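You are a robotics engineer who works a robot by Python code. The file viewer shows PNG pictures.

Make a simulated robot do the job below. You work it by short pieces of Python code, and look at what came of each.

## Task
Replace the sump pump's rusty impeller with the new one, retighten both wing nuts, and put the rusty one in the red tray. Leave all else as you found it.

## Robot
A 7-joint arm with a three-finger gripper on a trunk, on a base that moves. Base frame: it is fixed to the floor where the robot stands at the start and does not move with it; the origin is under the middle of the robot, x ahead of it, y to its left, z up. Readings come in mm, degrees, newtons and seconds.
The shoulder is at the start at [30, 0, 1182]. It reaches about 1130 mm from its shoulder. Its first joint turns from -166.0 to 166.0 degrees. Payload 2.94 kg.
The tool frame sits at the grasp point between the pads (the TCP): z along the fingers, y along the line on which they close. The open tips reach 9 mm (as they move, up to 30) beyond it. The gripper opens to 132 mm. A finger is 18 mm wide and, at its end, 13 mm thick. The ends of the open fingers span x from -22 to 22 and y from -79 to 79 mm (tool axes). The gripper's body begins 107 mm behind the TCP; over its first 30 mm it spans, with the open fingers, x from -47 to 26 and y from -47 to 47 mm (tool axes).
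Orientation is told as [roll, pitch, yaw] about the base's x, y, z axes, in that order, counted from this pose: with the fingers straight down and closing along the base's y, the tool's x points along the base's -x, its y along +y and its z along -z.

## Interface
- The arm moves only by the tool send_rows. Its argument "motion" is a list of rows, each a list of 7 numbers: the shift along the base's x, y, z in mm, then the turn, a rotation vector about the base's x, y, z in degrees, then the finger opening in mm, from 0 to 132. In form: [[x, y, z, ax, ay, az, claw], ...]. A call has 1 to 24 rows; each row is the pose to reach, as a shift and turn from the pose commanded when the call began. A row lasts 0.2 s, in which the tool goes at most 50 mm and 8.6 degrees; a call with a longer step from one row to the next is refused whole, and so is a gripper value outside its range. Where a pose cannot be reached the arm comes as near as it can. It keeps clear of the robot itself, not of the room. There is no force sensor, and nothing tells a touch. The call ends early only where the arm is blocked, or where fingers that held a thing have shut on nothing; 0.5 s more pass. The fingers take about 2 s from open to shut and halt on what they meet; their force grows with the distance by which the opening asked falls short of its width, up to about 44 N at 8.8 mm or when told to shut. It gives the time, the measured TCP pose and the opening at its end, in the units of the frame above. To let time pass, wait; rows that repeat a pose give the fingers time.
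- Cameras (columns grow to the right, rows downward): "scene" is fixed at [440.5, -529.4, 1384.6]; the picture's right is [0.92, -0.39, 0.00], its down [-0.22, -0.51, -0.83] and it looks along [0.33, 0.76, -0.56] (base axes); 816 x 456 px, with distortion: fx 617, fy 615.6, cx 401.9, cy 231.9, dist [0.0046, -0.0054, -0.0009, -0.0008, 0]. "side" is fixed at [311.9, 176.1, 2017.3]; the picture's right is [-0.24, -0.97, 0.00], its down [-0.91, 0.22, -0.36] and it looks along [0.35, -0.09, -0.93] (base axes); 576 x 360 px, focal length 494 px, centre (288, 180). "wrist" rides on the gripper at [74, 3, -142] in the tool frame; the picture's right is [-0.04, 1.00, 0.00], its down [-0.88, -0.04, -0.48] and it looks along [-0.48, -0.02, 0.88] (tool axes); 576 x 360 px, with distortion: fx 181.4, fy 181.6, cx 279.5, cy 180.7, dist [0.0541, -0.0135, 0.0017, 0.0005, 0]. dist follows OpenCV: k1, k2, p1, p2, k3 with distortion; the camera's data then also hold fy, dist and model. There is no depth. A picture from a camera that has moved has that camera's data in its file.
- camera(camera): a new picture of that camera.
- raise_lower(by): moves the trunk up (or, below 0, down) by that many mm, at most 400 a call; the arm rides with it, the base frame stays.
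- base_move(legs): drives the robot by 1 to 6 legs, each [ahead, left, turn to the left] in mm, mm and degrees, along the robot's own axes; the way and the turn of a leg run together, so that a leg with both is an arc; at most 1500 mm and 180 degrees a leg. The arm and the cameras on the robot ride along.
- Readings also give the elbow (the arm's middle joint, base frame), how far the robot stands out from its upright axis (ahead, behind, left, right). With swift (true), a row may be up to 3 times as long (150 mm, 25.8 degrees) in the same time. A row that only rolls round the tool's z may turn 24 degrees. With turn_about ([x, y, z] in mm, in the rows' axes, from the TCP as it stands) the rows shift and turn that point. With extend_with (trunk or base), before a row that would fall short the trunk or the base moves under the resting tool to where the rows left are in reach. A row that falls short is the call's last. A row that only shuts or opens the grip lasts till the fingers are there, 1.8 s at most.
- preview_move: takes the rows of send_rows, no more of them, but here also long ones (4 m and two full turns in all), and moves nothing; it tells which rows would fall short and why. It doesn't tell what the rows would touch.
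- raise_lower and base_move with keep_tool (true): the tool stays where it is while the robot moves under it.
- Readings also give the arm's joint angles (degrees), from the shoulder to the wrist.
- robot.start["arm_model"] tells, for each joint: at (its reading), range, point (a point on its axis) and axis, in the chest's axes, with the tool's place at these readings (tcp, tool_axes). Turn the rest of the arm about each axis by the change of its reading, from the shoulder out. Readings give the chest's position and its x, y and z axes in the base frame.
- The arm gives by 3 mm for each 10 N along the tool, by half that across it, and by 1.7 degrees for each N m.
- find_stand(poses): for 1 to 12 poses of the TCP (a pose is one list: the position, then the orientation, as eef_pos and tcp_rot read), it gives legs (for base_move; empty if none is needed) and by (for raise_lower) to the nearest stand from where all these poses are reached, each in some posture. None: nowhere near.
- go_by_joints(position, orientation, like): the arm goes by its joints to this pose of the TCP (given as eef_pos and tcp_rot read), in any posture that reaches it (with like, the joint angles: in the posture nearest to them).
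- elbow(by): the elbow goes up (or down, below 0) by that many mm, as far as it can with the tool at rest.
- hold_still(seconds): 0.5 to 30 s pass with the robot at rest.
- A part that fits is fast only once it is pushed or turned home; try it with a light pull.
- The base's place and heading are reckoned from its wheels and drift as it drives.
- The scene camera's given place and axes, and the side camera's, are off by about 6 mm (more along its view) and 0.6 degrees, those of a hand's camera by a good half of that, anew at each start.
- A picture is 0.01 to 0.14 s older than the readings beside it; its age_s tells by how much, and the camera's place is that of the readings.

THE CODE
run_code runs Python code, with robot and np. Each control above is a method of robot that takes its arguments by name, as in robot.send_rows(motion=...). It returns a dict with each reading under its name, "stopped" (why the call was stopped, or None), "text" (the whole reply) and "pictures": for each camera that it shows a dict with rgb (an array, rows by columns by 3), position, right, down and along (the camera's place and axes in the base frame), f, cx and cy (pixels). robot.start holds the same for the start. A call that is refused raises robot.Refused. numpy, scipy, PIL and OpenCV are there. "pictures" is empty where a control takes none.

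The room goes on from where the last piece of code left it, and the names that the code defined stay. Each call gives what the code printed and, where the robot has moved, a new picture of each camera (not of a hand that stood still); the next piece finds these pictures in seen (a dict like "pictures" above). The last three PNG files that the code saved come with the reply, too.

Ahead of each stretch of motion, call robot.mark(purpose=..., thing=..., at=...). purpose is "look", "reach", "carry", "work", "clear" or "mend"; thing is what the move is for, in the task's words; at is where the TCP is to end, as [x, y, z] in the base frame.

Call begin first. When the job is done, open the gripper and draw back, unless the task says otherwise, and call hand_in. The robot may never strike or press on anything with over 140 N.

Request:
begin()

```text
The code runs in /workdir/runs/start0.
time_s: 0.0
eef_pos: [482.2, -19.7, 1038.0]
tcp_rot: [0.1, 0.1, 0.0]
opening: 132.1
joint angles: [2.5, 0.6, 26.2, 111.1, 0.0, 41.9, -2.5]
elbow: [169.7, -7.5, 1583.2]
trunk travel left (down, up): [-246.0, 294.0]
robot x, y, heading: [-0.5, -0.9, -0.1]
stands out: [536.0, 270.0, 270.0, 270.0]
chest position: [4.5, 1.7, 1181.4]
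chest axes: [[1.0, 0.0, -0.0035], [0.0, 1.0, -0.0008], [0.0035, 0.0008, 1.0]]
at 0 s; pictures: scene, wrist, side
```

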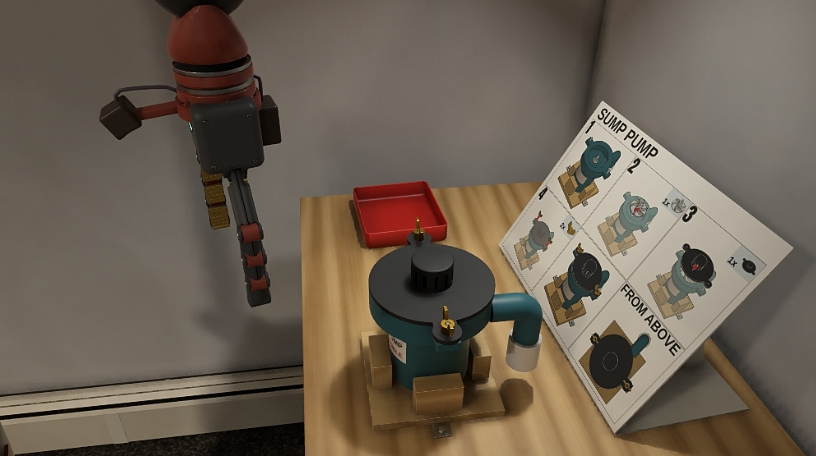

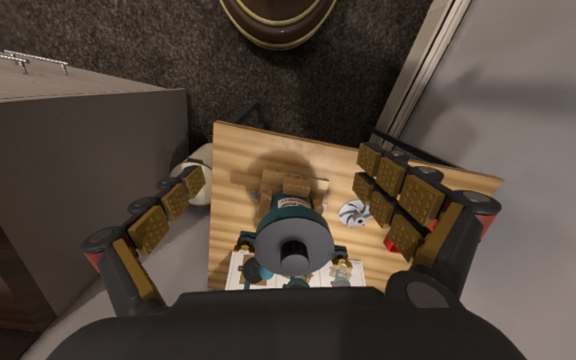

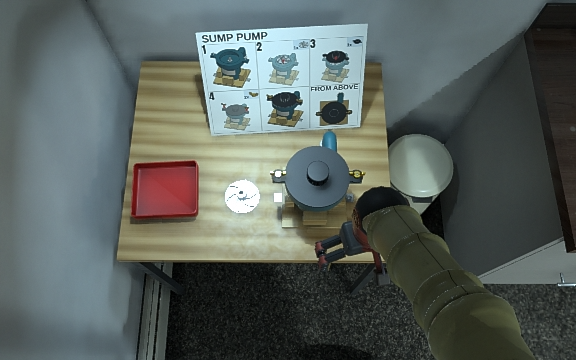

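```python
from PIL import Image
import cv2, json
print(robot.start.keys())
for k,v in robot.start.items():
    if k not in('pictures','text'): print(k,v)
P=robot.start['pictures']
for k,v in P.items():
    print(k,{a:(b if a!='rgb' else b.shape) for a,b in v.items()})
def crop(pic,box,s,name):
    im=Image.fromarray(pic['rgb']).crop(box)
    im=im.resize((int(im.width*s),int(im.height*s)),Image.LANCZOS); im.save(name)
crop(P['scene'],(490,90,810,440),3.5,'a.png')
crop(P['scene'],(340,170,560,450),4,'b.png')
crop(P['side'],(180,15,400,245),5,'c.png')
```

```text
dict_keys(['stopped', 'text', 'time_s', 'eef_pos', 'tcp_rot', 'opening', 'joint angles', 'elbow', 'trunk travel left (down, up)', 'robot x, y, heading', 'stands out', 'chest position', 'chest axes', 'pictures', 'arm_model'])
stopped None
time_s 0.0
eef_pos [482.2, -19.7, 1038.0]
tcp_rot [0.1, 0.1, 0.0]
opening 132.1
joint angles [2.5, 0.6, 26.2, 111.1, 0.0, 41.9, -2.5]
elbow [169.7, -7.5, 1583.2]
trunk travel left (down, up) [-246.0, 294.0]
robot x, y, heading [-0.5, -0.9, -0.1]
stands out [536.0, 270.0, 270.0, 270.0]
chest position [4.5, 1.7, 1181.4]
chest axes [[1.0, 0.0, -0.0035], [0.0, 1.0, -0.0008], [0.0035, 0.0008, 1.0]]
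arm_model {'at': [2.49, 0.63, 26.22, 111.07, 0.01, 41.93, -2.5], 'range': [[-164.0, 164.0], [-84.0, 118.0], [-26.0, 95.0], [2.0, 147.0], [-164.0, 164.0], [-115.0, 115.0], [-172.0, 172.0]], 'point': [[26.5, -0.8, -176.8], [25.8, -0.9, 1.2], [27.5, -1.2, 224.8], [164.8, -7.3, 406.0], [284.3, -12.5, 336.2], [473.0, -20.5, 128.5], [473.4, -20.4, 58.5]], 'axis': [[0.0035, 0.0008, -1.0], [0.0434, 0.9991, 0.0009], [0.0434, 0.9991, 0.0009], [0.0434, 0.9991, 0.0009], [0.6721, -0.0285, -0.7399], [0.0435, 0.9991, 0.001], [0.006, 0.0007, -1.0]], 'slides': [False, False, False, False, False, False, False], 'tcp': [474.6, -20.3, -139.5], 'tool_axes': [[-1.0, -0.0001, -0.006], [-0.0001, 1.0, 0.0007], [0.006, 0.0007, -1.0]]}
scene {'position': array([ 440.5, -529.4, 1384.6]), 'right': array([ 0.9196, -0.3928,  0.    ]), 'down': array([-0.2194, -0.5137, -0.8294]), 'along': array([ 0.3258,  0.7628, -0.5586]), 'f': 617.0, 'cx': 401.9, 'cy': 231.9, 'fy': 615.6, 'dist': array([ 0.0046, -0.0054, -0.0009, -0.0008,  0.    ]), 'model': 'radial', 'age_s': 0.057, 'rgb': (456, 816, 3)}
wrist {'position': array([ 409.3,  -15.9, 1179.9]), 'right': array([ 4.250e-02,  9.991e-01, -4.000e-04]), 'down': array([ 0.8786, -0.0373,  0.4762]), 'along': array([ 0.4757, -0.0206, -0.8794]), 'f': 181.4, 'cx': 279.5, 'cy': 180.7, 'fy': 181.6, 'dist': array([ 0.0541, -0.0135,  0.0017,  0.0005,  0.    ]), 'model': 'radial', 'age_s': 0.052, 'rgb': (360, 576, 3)}
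side {'position': array([ 311.9,  176.1, 2017.3]), 'right': array([-0.2407, -0.9706,  0.    ]), 'down': array([-0.9067,  0.2248, -0.3568]), 'along': array([ 0.3463, -0.0859, -0.9342]), 'f': 494.5, 'cx': 288.0, 'cy': 180.0, 'age_s': 0.084, 'rgb': (360, 576, 3)}
at 0 s; pictures: a.png, b.png, c.png
```

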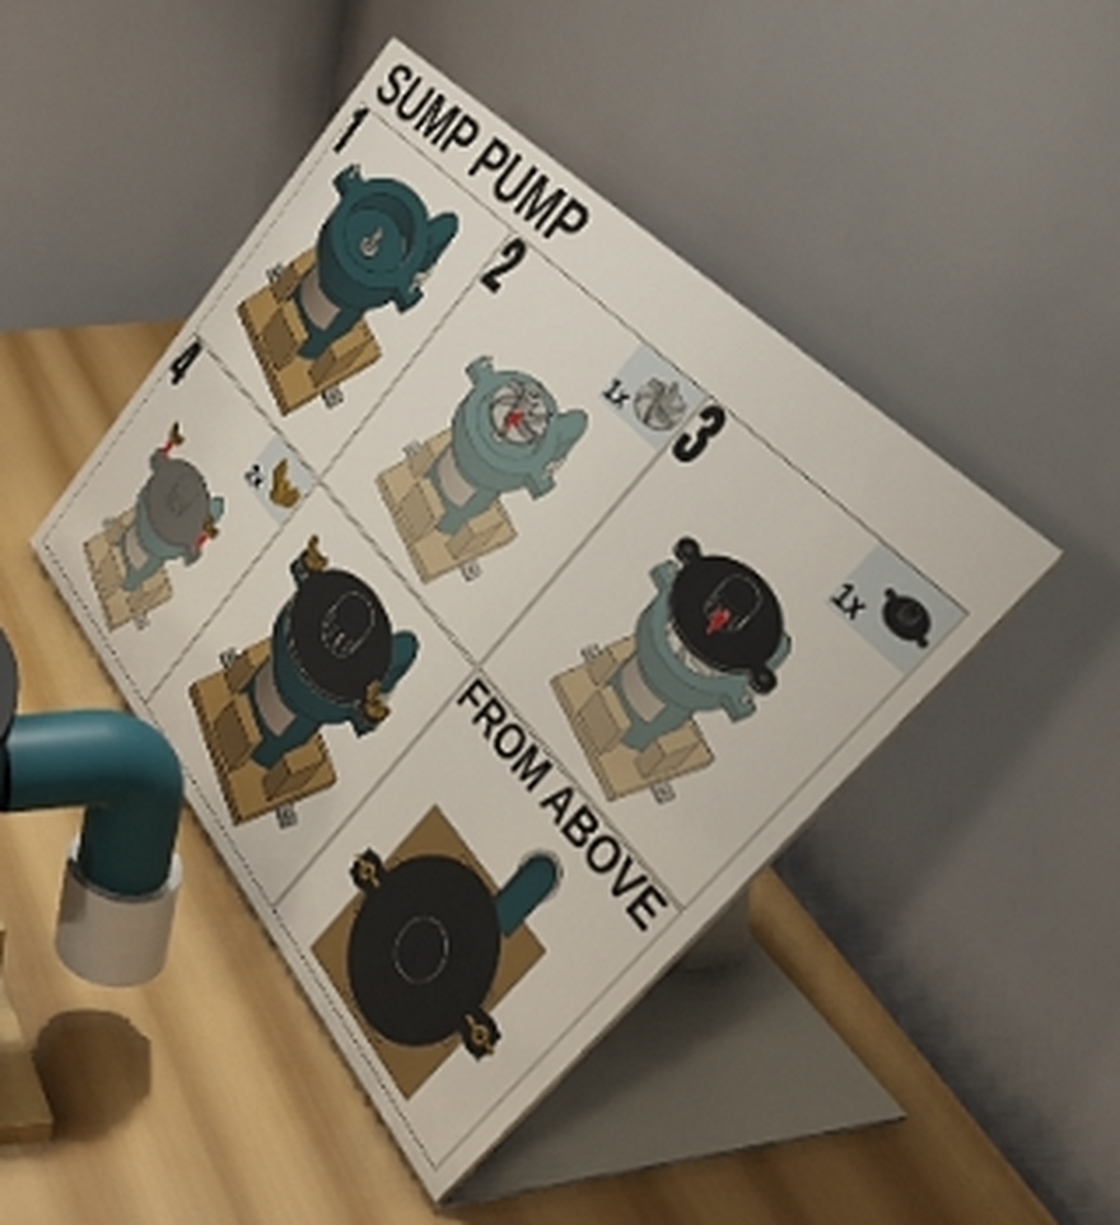

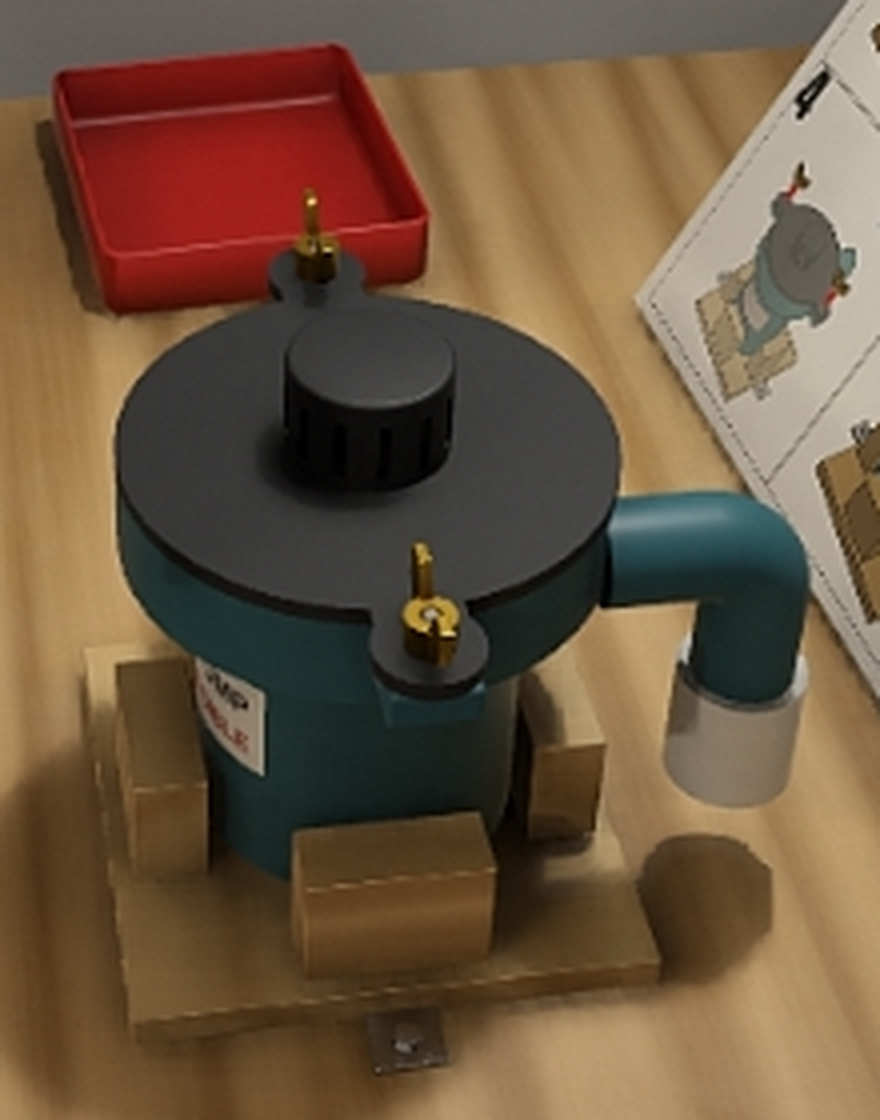

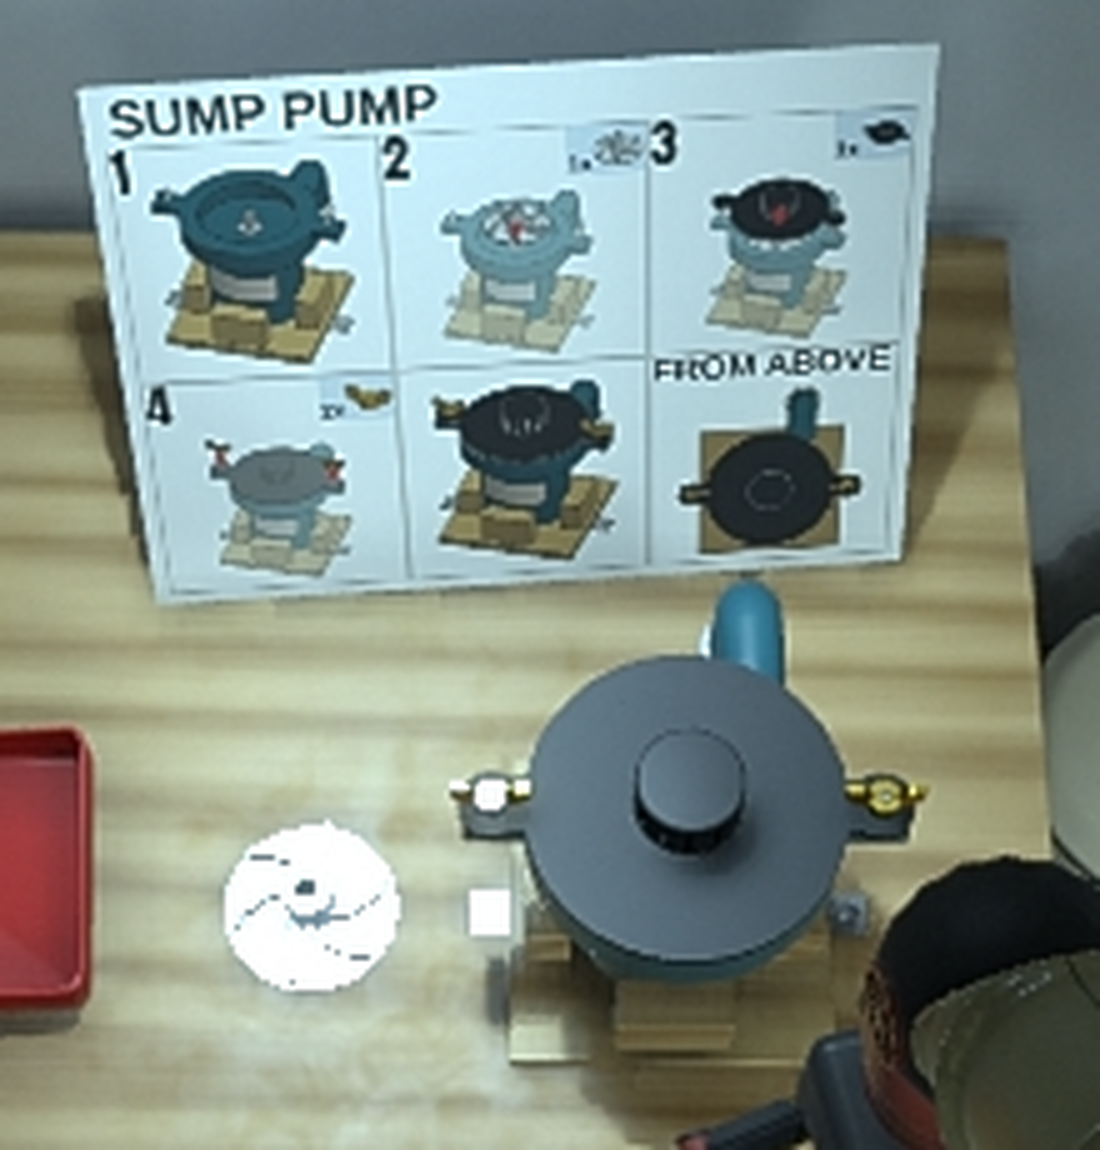

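```python
from scipy.spatial.transform import Rotation as Rot
from scipy.optimize import least_squares
from PIL import ImageDraw
np.set_printoptions(precision=2,suppress=True,linewidth=160)
def Kd(p):
    K=np.array([[p['f'],0,p['cx']],[0,p.get('fy',p['f']),p['cy']],[0,0,1.]])
    return K,np.array(p.get('dist',np.zeros(5)),float)
def Rc(p):
    M=np.array([p['right'],p['down'],p['along']],float)
    u,s,vt=np.linalg.svd(M); return u@vt
def ray(p,uv):
    K,d=Kd(p)
    n=cv2.undistortPointsIter(np.array([[uv]],float),K,d,None,None,(3,100,1e-10))[0,0]
    v=Rc(p).T@np.array([n[0],n[1],1]); return np.array(p['position'],float),v/np.linalg.norm(v)
def proj(p,X):
    X=np.atleast_2d(np.array(X,float)); K,d=Kd(p)
    c=(X-p['position'])@Rc(p).T
    return cv2.projectPoints(c,np.zeros(3),np.zeros(3),K,d)[0][:,0]
def onz(p,uv,z):
    o,v=ray(p,uv); return o+v*(z-o[2])/v[2]
def tri(*obs):
    A=np.zeros((3,3));b=np.zeros(3);L=[]
    for p,uv in obs:
        o,v=ray(p,uv);M=np.eye(3)-np.outer(v,v);A+=M;b+=M@o;L.append((o,M))
    X=np.linalg.solve(A,b); return X,[round(float(np.linalg.norm(M@(X-o))),1) for o,M in L]
def zoom(p,box,s,name=None,pts=None,step=10,gamma=1.0,lines=None):
    a=p['rgb'] if isinstance(p,dict) else p
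    if gamma!=1: a=(255*(a/255.)**gamma).astype(np.uint8)
    im=Image.fromarray(a.astype(np.uint8)).crop(box); im=im.resize((im.width*s,im.height*s),Image.BICUBIC)
    d=ImageDraw.Draw(im)
    T=lambda u,v:((u-box[0]+.5)*s,(v-box[1]+.5)*s)
    for u in range(-(-box[0]//step)*step,box[2],step):
        x,_=T(u,0); d.line([x,0,x,8],fill='cyan'); d.text((x+2,8),str(u),fill='cyan')
    for v in range(-(-box[1]//step)*step,box[3],step):
        _,y=T(0,v); d.line([0,y,8,y],fill='cyan'); d.text((10,y-5),str(v),fill='cyan')
    if pts is not None:
        for u,v in pts:
            x,y=T(u,v); d.ellipse([x-1.5,y-1.5,x+1.5,y+1.5],fill='lime')
    if lines is not None:
        for l in lines:
            d.line([T(*q) for q in l],fill='lime')
    if name: im.save(name)
    return im
def cat(ims,name):
    W=sum(i.width for i in ims);H=max(i.height for i in ims);o=Image.new('RGB',(W,H));x=0
    for i in ims:o.paste(i,(x,0));x+=i.width
    o.save(name)
def cam(n,k=1):
    ps=[robot.camera(camera=n)['pictures'][n] for _ in range(k)]
    p=dict(ps[-1]); p['rgb']=np.mean([q['rgb'] for q in ps],0).round().astype(np.uint8); 
    return p
a=cam('scene');b=cam('scene');print(np.abs(a['rgb'].astype(int)-b['rgb']).mean())
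S0=cam('scene',6);D0=cam('side',6);W0=cam('wrist',6)
cat([zoom(S0,(398,208,442,256),12),zoom(S0,(424,298,470,356),12)],'a.png')
cat([zoom(D0,(218,160,298,222),9),zoom(D0,(340,160,376,190),12)],'b.png')
zoom(W0,(220,160,400,300),7,'c.png')
```

```text
0.8033482398807477
at 0 s; pictures: a.png, b.png, c.png
```

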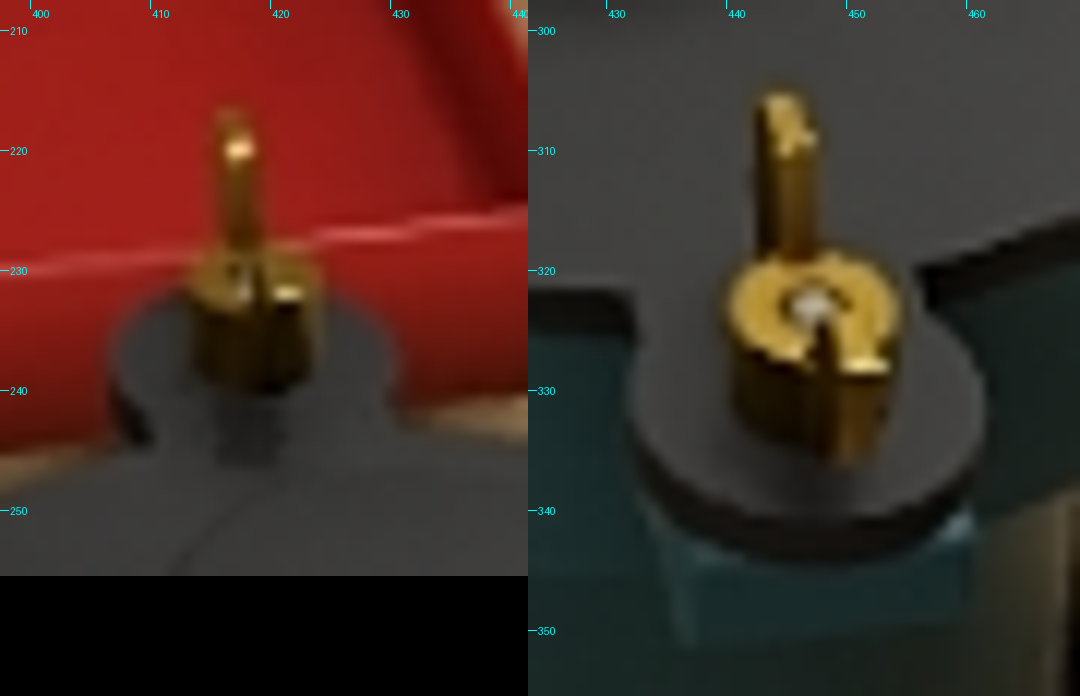

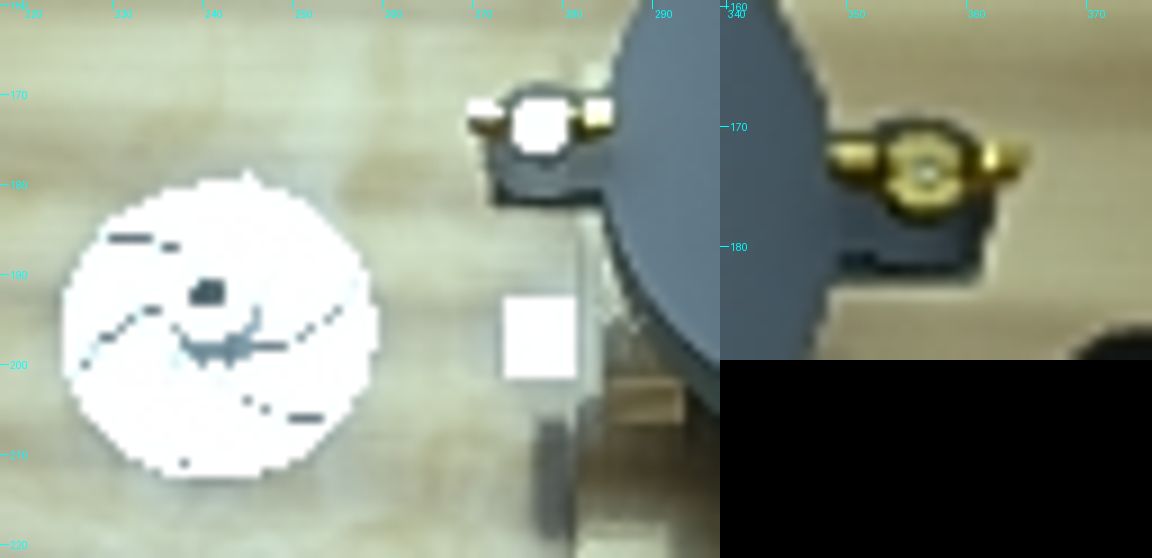

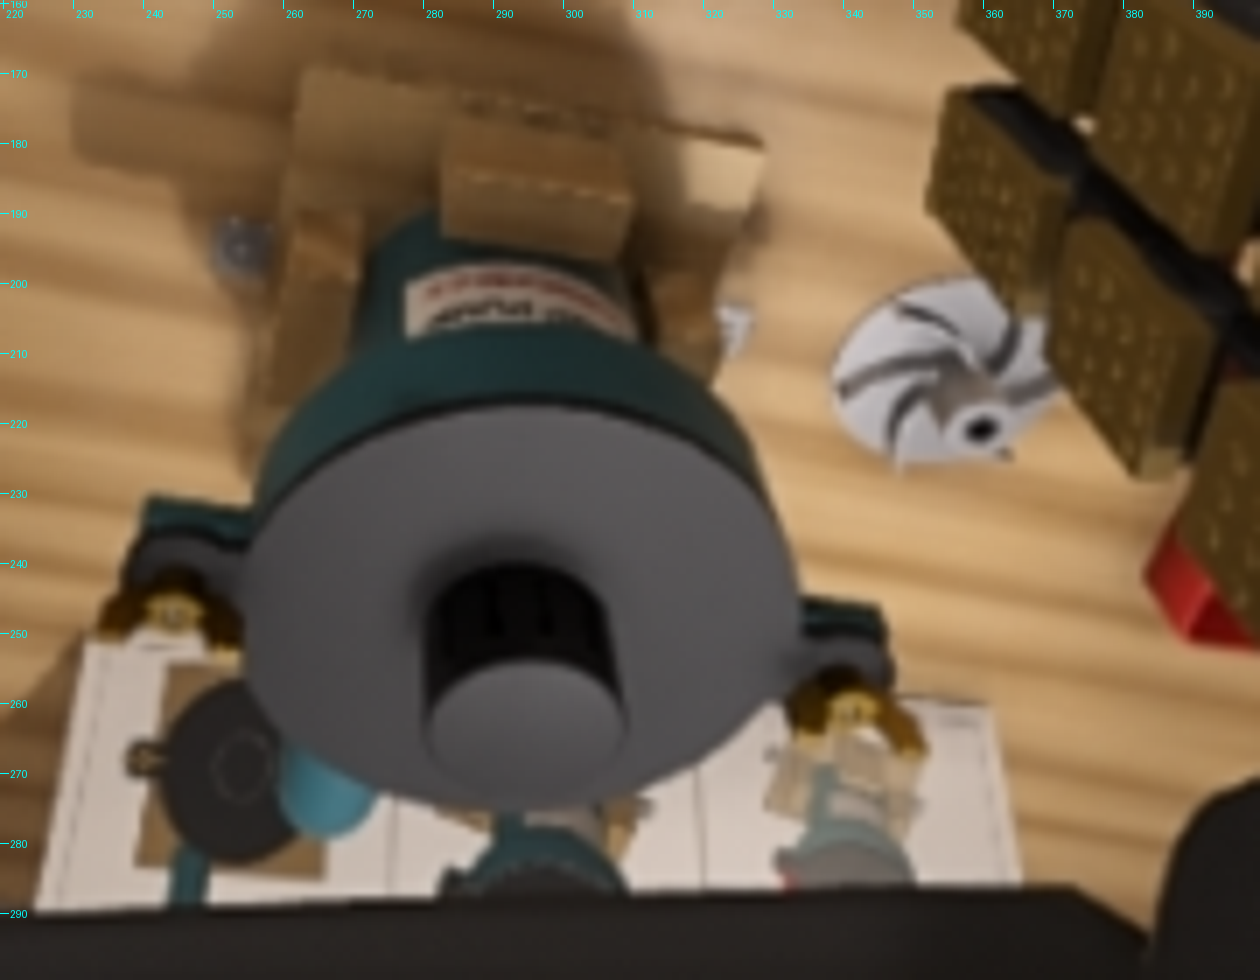

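```python
pts={
'nutR':[(447.2,323),(356.8,173.8),(244.1,247.1)],
'nutL':[(418.5,231),(277.5,173.4),(341.8,261.2)],
'knob':[(432.3,259.5),(317.6,171),(294.7,263)],
'screwR':[(441.4,429.3),(349.3,197.5),(254,195)],
'hub':[None,(240.6,192),(359.8,220.8)],
'tabL':[(300.5,198),(117,260),(504,178)],
'tabR':[None,None,(214,122)],
'sheetL':[(498.6,245.5),(210.7,135.6),(361,260.5)],
'sheetR':[(615,433.5),(360,127),(232,251.5)],
'sheetTL':[(601.7,100.5),(195.3,32.5),None],
'sheetTR':[(793,247.5),(367.5,23.3),None],
}
for k,v in pts.items():
    o=[(p,u) for p,u in zip([S0,D0,W0],v) if u]
    if len(o)>1:
        print(k,*tri(*o), '|', [tri(o[i],o[j])[0].round(1) for i in range(len(o)) for j in range(i)])
zoom(S0,(290,170,560,456),4,'a.png',step=20)
zoom(D0,(110,140,400,280),5,'b.png',step=20)
zoom(W0,(60,100,520,330),3,'c.png',step=20)
```

```text
nutR [685.9 -90.2 930.5] [4.4, 6.8, 5.7] | [array([688.1, -85.6, 925.9]), array([679.5, -94.6, 935.3]), array([693. , -92.6, 924. ])]
nutL [735.94  96.25 925.06] [5.3, 3.0, 2.7] | [array([736. ,  96.4, 922.4]), array([732.5,  94.7, 926.6]), array([737.9,  96.6, 927.2])]
knob [711.32   2.66 946.53] [4.4, 3.7, 3.5] | [array([711.9,   5.3, 943.1]), array([706.3,  -1.2, 950.2]), array([715.4,   2.4, 945. ])]
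screwR [684.64 -92.77 754.29] [4.0, 7.9, 6.6] | [array([687.4, -88.4, 750.5]), array([677.4, -97.2, 761.8]), array([ 701.5, -100.1,  721.9])]
hub [766.93 194.26 777.39] [2.3, 2.3] | [array([766.9, 194.3, 777.4])]
tabL [670.28 546.9  742.49] [5.6, 6.0, 11.3] | [array([675.4, 544.3, 741. ]), array([690.3, 618.1, 695. ]), array([665. , 543.2, 750.8])]
sheetL [964.23 240.65 745.73] [6.8, 3.2, 3.9] | [array([965.1, 241.6, 740.9]), array([958.3, 237. , 749.3]), array([965.2, 240.6, 750.1])]
sheetR [ 878.51 -182.57  764.78] [9.4, 8.6, 8.8] | [array([ 884.8, -177.9,  748.2]), array([ 868.5, -187.6,  773.7]), array([ 878.2, -180. ,  773.3])]
sheetTL [1114.25  213.33 1006.09] [5.2, 5.2] | [array([1114.3,  213.3, 1006.1])]
sheetTR [1035.86 -204.43 1008.82] [6.1, 6.1] | [array([1035.9, -204.4, 1008.8])]
at 0 s; pictures: a.png, b.png, c.png
```

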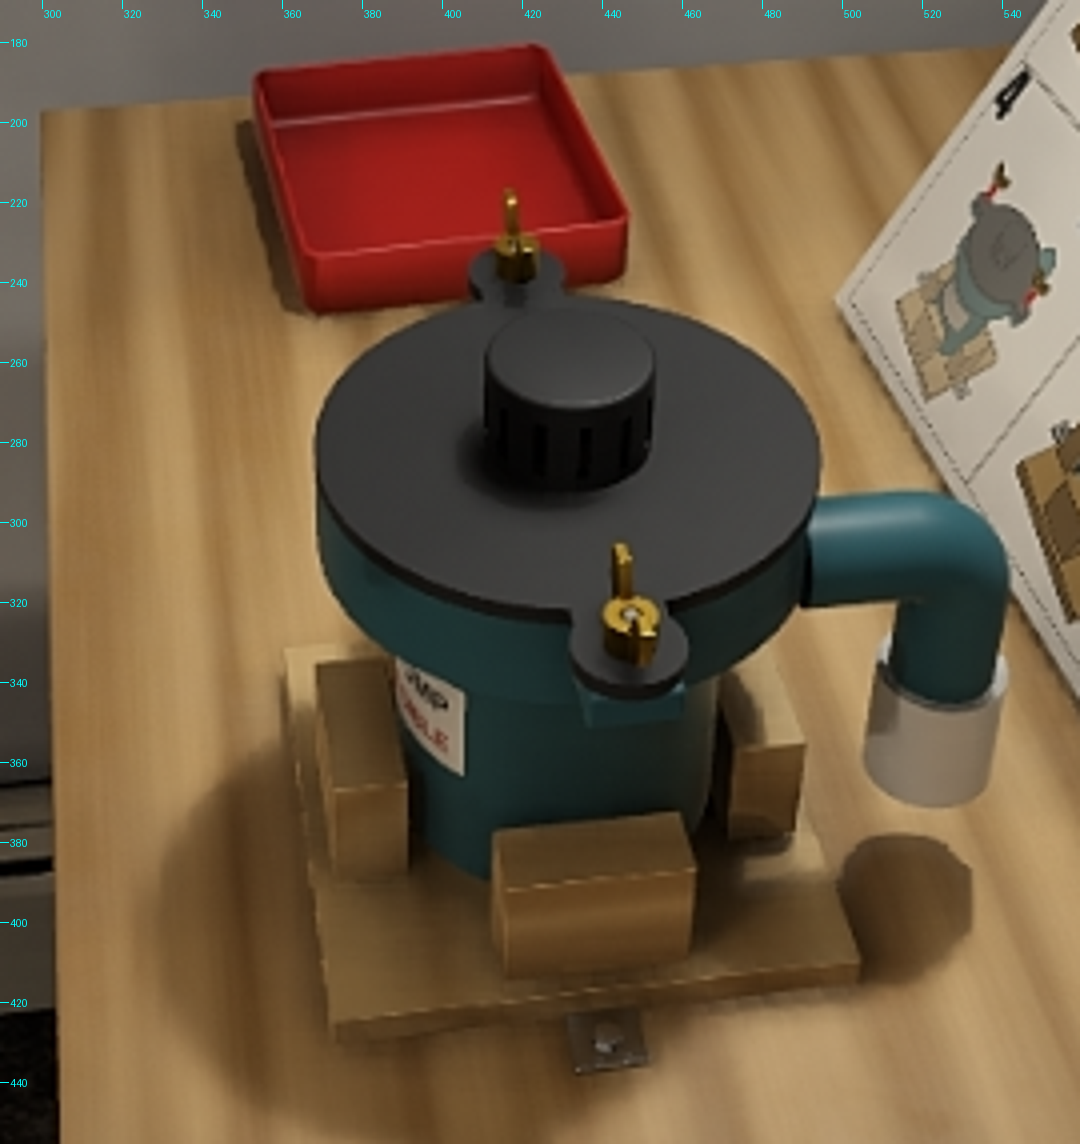

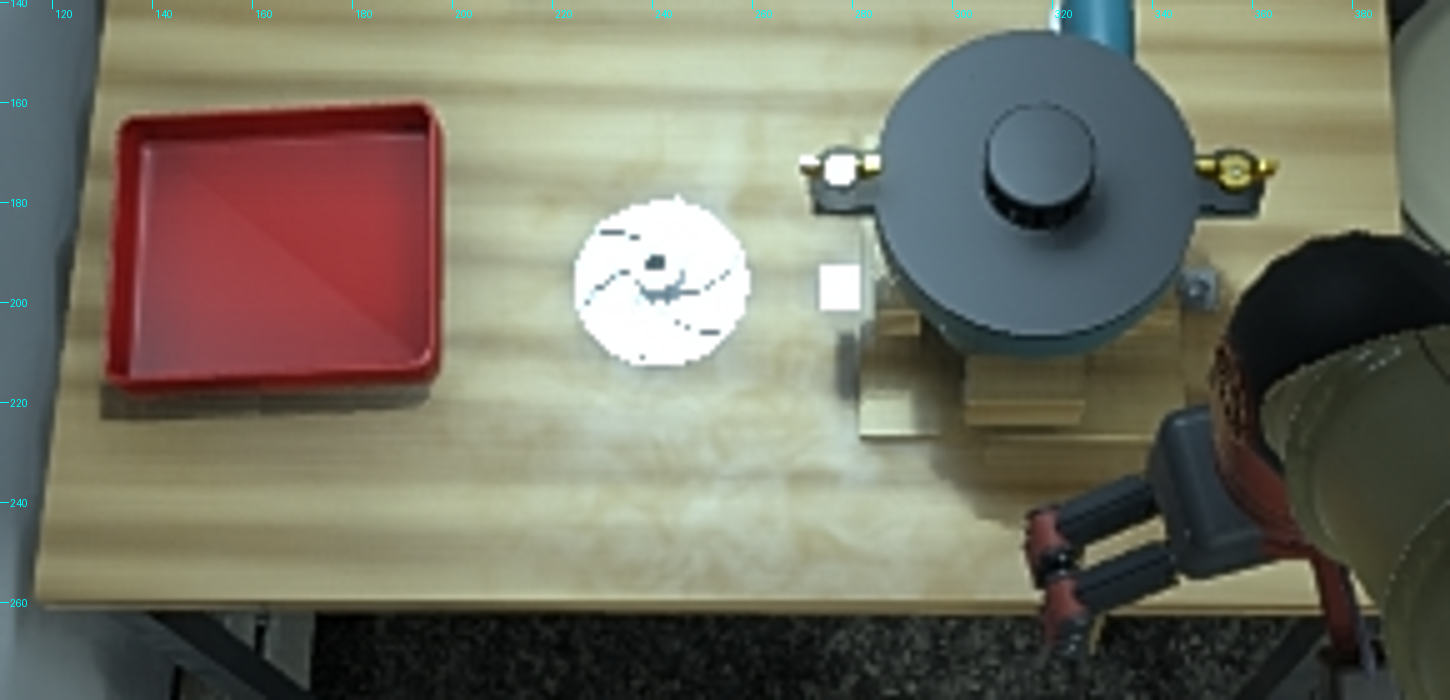

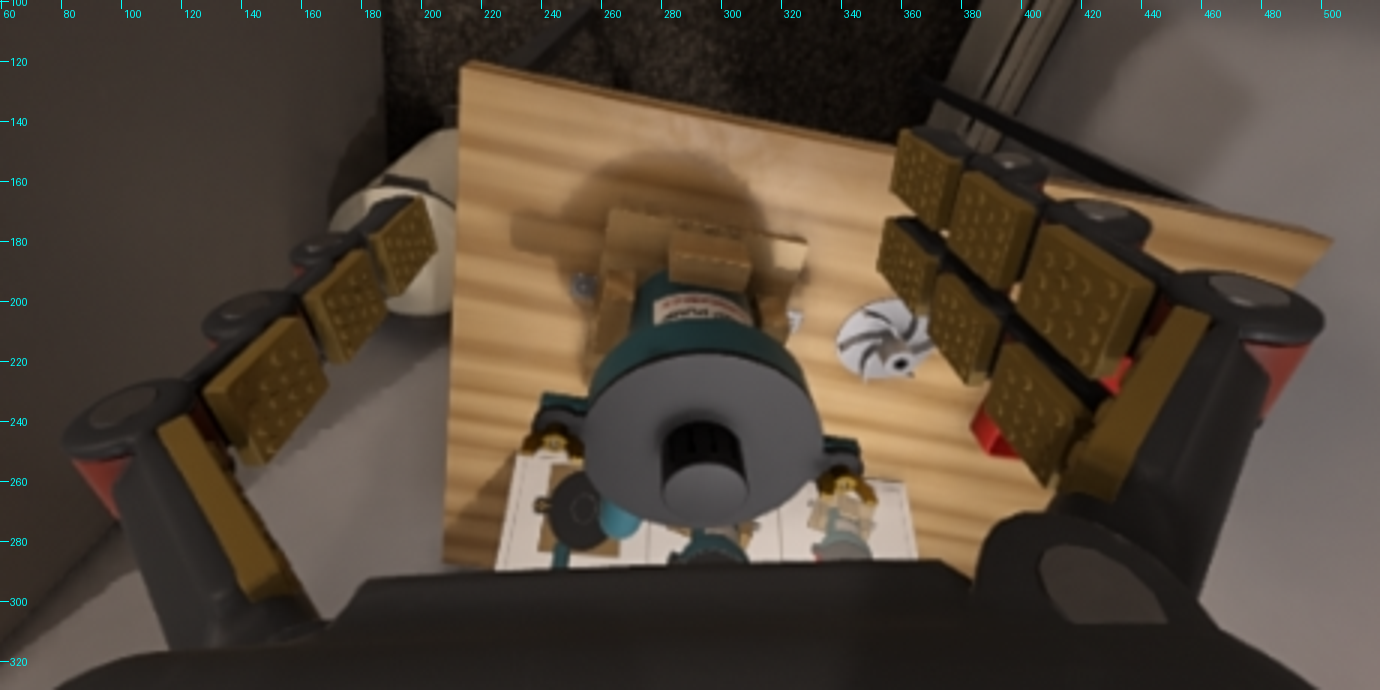

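```python
R0=np.diag([-1.,1,-1])
def Rtool(rpy): return Rot.from_euler('xyz',rpy,degrees=True).as_matrix()@R0
st=robot.start
tip=[(x,y,9) for x in(-22,-4,4,22) for y in(66,79)]+[(x,y,9) for x in(-9,9) for y in(-66,-79)]
X=np.array(st['eef_pos'])+np.array(tip)@Rtool(st['tcp_rot']).T
zoom(S0,(90,60,300,320),4,'a.png',pts=proj(S0,X),gamma=.6,step=20)
zoom(W0,(140,120,440,260),4,'b.png',pts=proj(W0,X),gamma=.7,step=20)
r=robot.preview_move(motion=[[204,-70,-30,0,0,-105,36],[204,-70,-90,0,0,-105,36],[204,-70,-90,0,0,0,36],[204,-70,-90,0,0,75,36],[204,-70,-90,0,0,160,36]])
print(r['text'])
r=robot.camera(camera='wrist');print(r.keys(),r['text'])
for n,uv in dict(tray=(164,190),tFL=(117,260),tBL=(141,61),tBR=(381,62),tFR=(392,262),imp=(242,196),shL=(210.7,135.6),shR=(360,127),b1=(282,227),t1=(198,163),t2=(197,216)).items(): print(n,onz(D0,uv,745))
```

```text
every row is in reach
dict_keys(['stopped', 'text', 'taken', 'pictures']) taken
tray [836.72 395.1  745.  ]
tFL [674.7 543.1 745. ]
tBL [1265.84  398.87  745.  ]
tBR [1087.25 -306.55  745.  ]
tFR [ 498.05 -147.62  745.  ]
imp [768.44 191.8  745.  ]
shL [968.17 240.47 745.  ]
shR [ 891.92 -180.78  745.  ]
b1 [657.61 106.78 745.  ]
t1 [893.29 290.69 745.  ]
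t2 [742.01 320.66 745.  ]
at 0 s; pictures: scene, wrist, side, a.png, b.png
```

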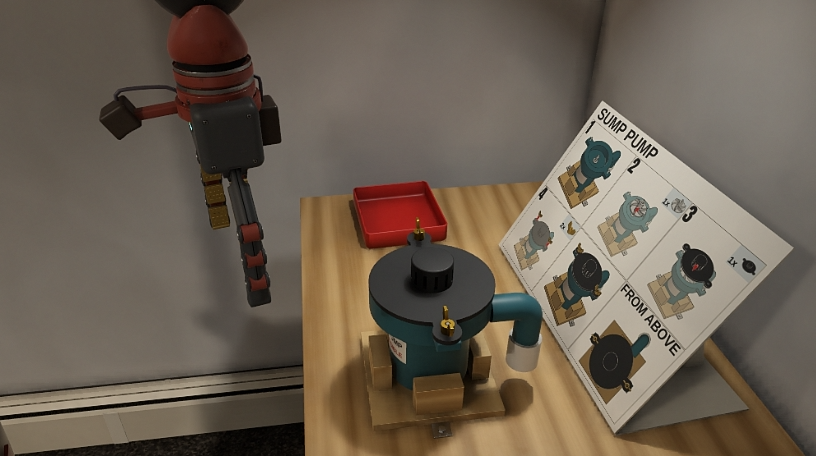

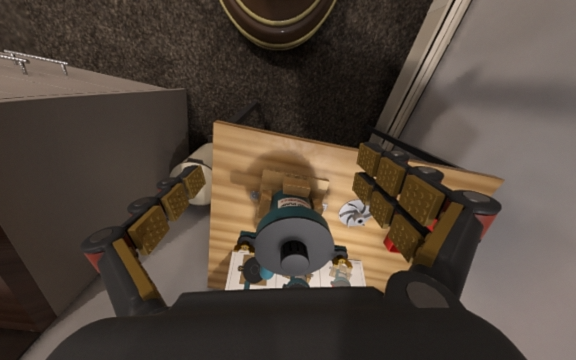

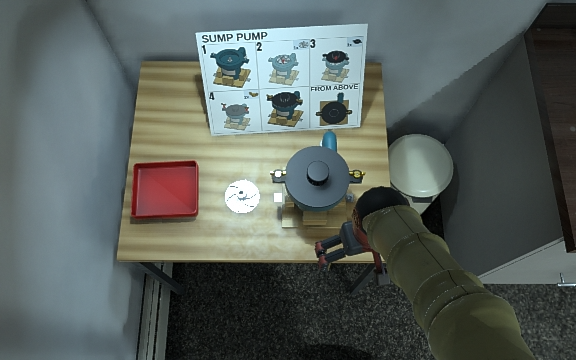

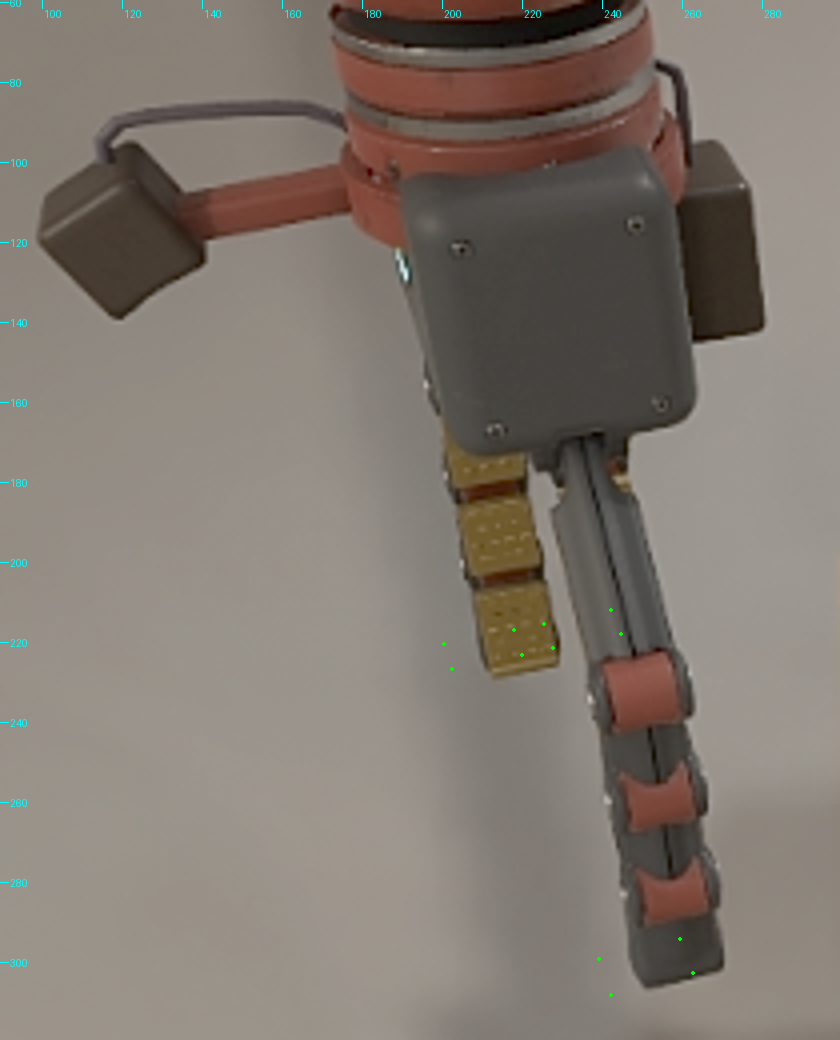

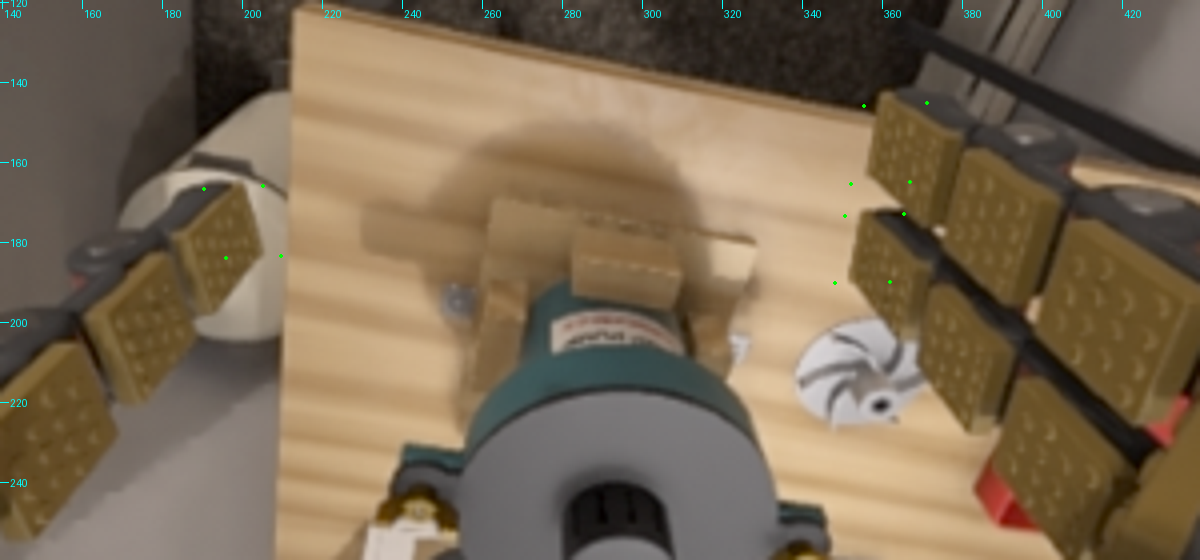

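```python
from scipy.interpolate import PchipInterpolator
CMD=dict(p=np.array(st['eef_pos'],float),R=Rot.from_euler('xyz',st['tcp_rot'],degrees=True),yaw=0.,g=132.)
LOG=[]
def Ryaw(y): return Rot.from_euler('z',y,degrees=True)
def send(states,show=True,**kw):
    """states: absolute [x,y,z,yaw,grip]"""
    rows=[]
    for s in states:
        dy=s[3]-CMD['yaw']
        rv=(Ryaw(s[3])*CMD['R'].inv()).as_rotvec(degrees=True)
        rows.append([float(x) for x in [*(np.array(s[:3])-CMD['p']),*rv,s[4]]])
    r=robot.send_rows(motion=rows,**kw)
    s=states[-1]
    CMD.update(p=np.array(s[:3],float),R=Ryaw(s[3]),yaw=float(s[3]),g=float(s[4]))
    LOG.append(r)
    if show: print(len(rows),'rows cmd',np.round(s,1),'->',r['eef_pos'],r['tcp_rot'],'open',r['opening'],'j',r['joint angles'],'t',r['time_s'],'STOP:' if r['stopped'] else '',r['stopped'] or '')
    if r['stopped']: print(r['text'])
    return r
def cur(): return np.array([*CMD['p'],CMD['yaw'],CMD['g']])
def plan(wps,v=40,w=8.2,blend=25,acc=14,vend=None):
    """polyline through wps with rounded corners, eased"""
    W=np.array([cur()]+[list(q) for q in wps],float)
    seg=[max(np.linalg.norm(b[:3]-a[:3]),abs(b[3]-a[3])*v/w,1e-3) for a,b in zip(W[:-1],W[1:])]
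    s=np.r_[0,np.cumsum(seg)];L=s[-1]
    def lin(t): return np.array([np.interp(t,s,W[:,k]) for k in range(5)])
    def at(t):
        for i in range(1,len(s)-1):
            b=min(blend,seg[i-1]*.5,seg[i]*.5)
            if abs(t-s[i])<b:
                u=(t-s[i]+b)/(2*b); return (1-u)**2*lin(s[i]-b)+2*u*(1-u)*W[i]+u*u*lin(s[i]+b)
        return lin(t)
    n=1;dec=vend or acc
    while True:
        d=np.array([min(v,acc*(i+1),dec*(n-i)) for i in range(n)],float)
        if d.sum()>=L: break
        n+=1
    T=np.cumsum(d)*L/d.sum()
    return [at(t) for t in T]
def go(*wps,**kw):
    S=plan(wps,**kw)
    k=-(-len(S)//24); m=-(-len(S)//k)
    for i in range(0,len(S),m):
        r=send(S[i:i+m])
        if r['stopped']: break
    return r
def grip(g):
    s=cur();s[4]=g; return send([s])
robot.mark(purpose='reach',thing='right wing nut',at=[687,-91,985])
r=go([687,-91,1015,-105,34],[687,-91,985,-105,34])
print(r['pictures'].keys())
S1=cam('scene',4);D1=cam('side',4);W1=cam('wrist',4);r1=r
zoom(S1,(380,170,520,370),6,'a.png',gamma=.7)
zoom(W1,(200,100,360,240),7,'b.png',gamma=.7)
```

```text
16 rows cmd [ 687.  -91.  985. -105.   34.] -> [685.6, -91.1, 986.4] [-0.1, -0.1, -105.0] open 33.5 j [7.9, 29.6, 20.6, 79.0, -0.1, 50.6, 97.1] t 4.4  
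dict_keys([])
at 4 s; pictures: scene, wrist, side, a.png, b.png
```

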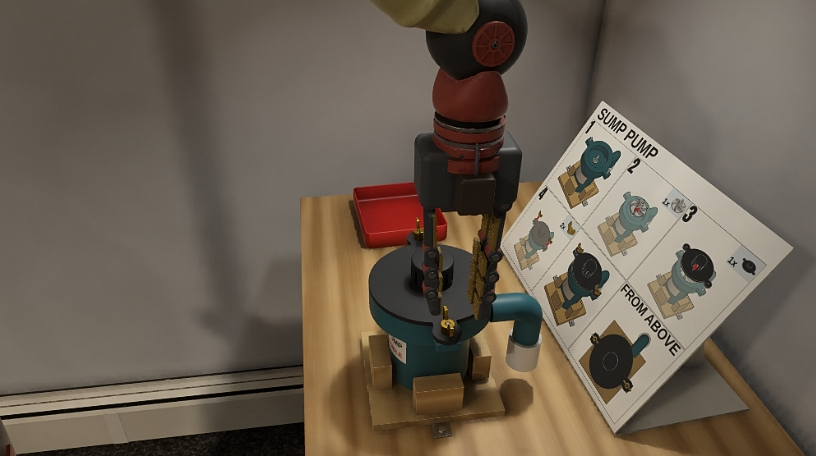

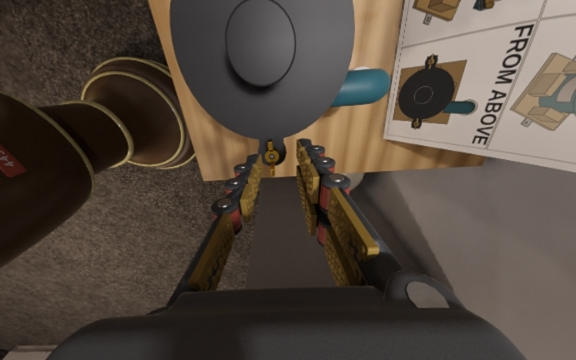

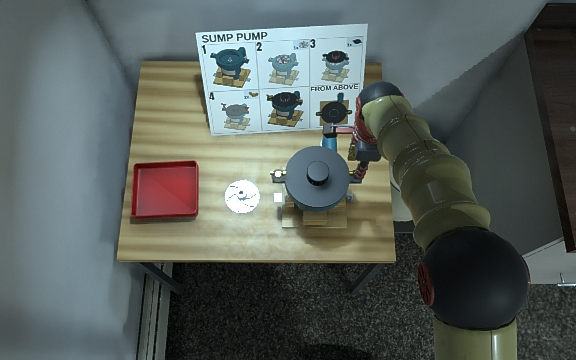

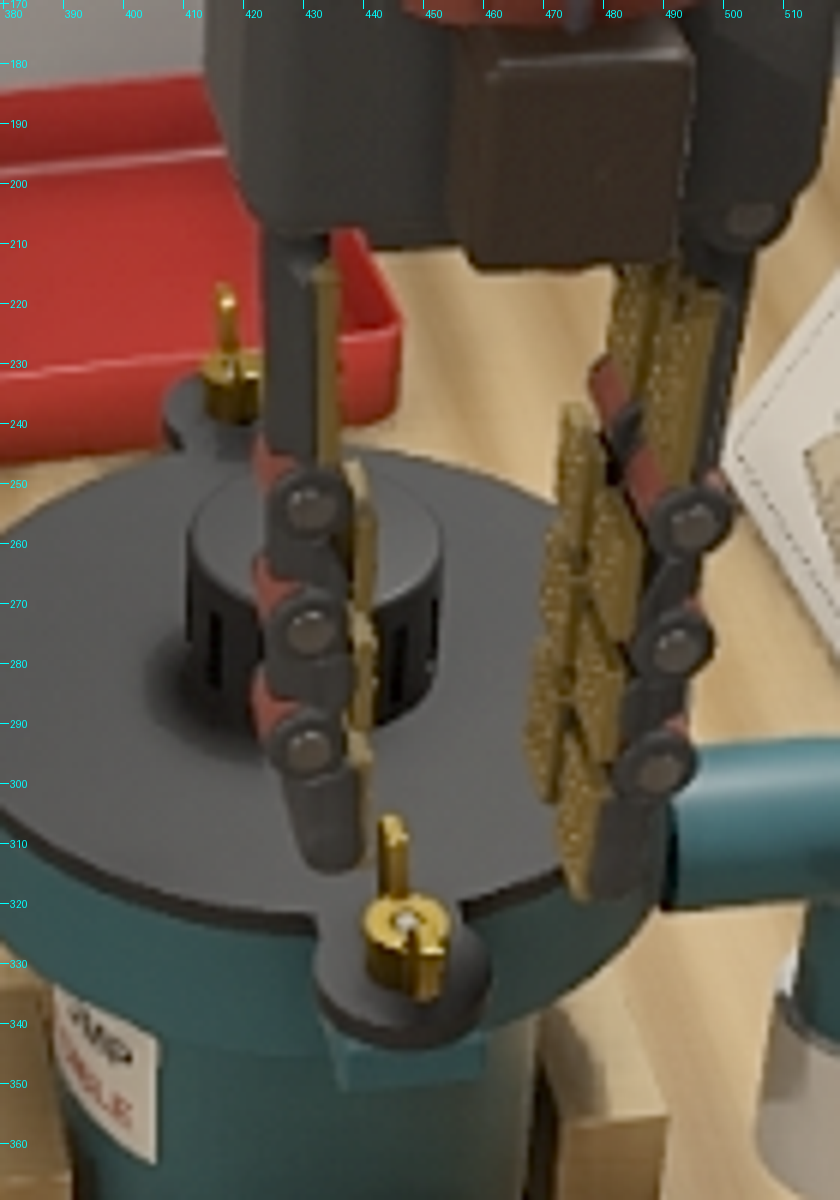

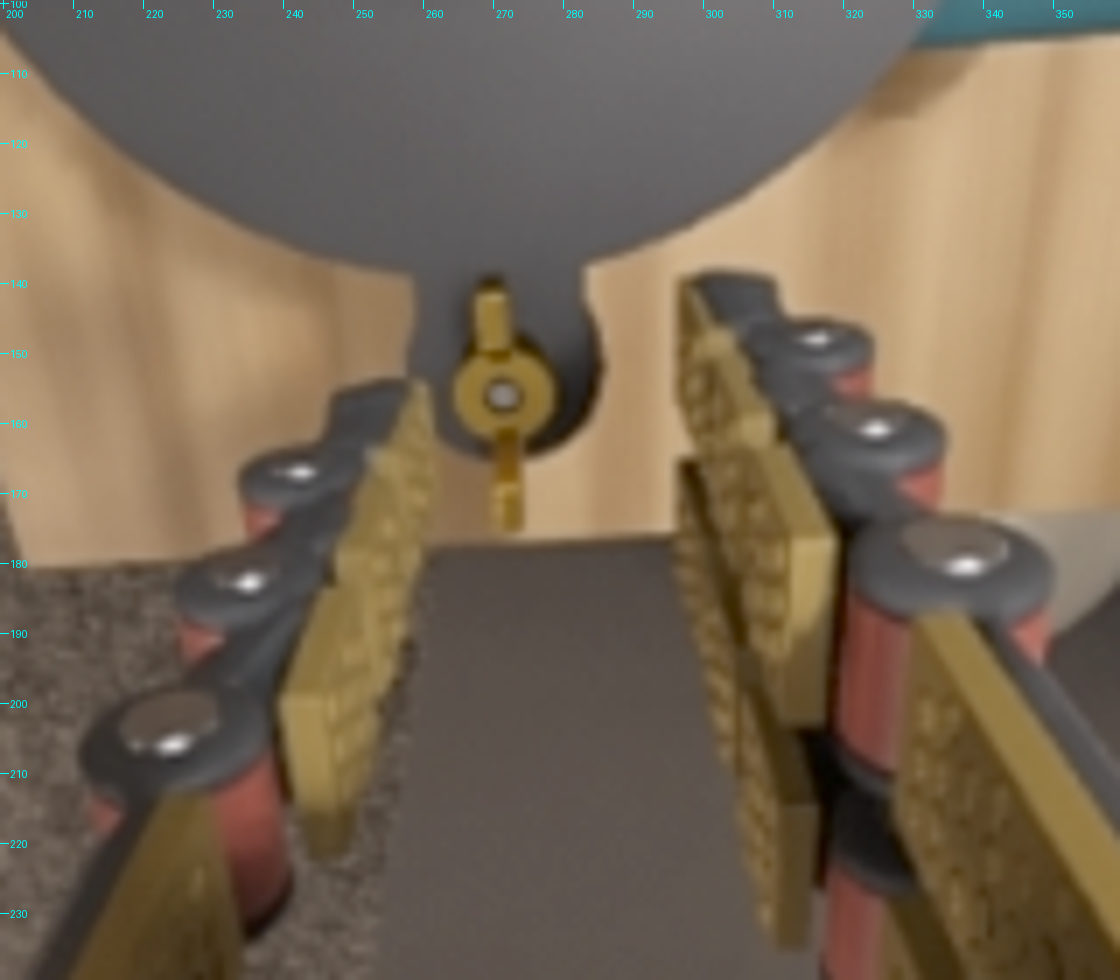

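```python
cat([zoom(W1,(370,0,560,175),6,step=10)],'a.png')
cat([zoom(S0,(560,235,800,440),5,step=10)],'b.png')
cat([zoom(D0,(290,15,400,140),8,step=10),zoom(W0,(200,235,300,295),7,step=10)],'c.png')
```

```text
at 4 s; pictures: a.png, b.png, c.png
```

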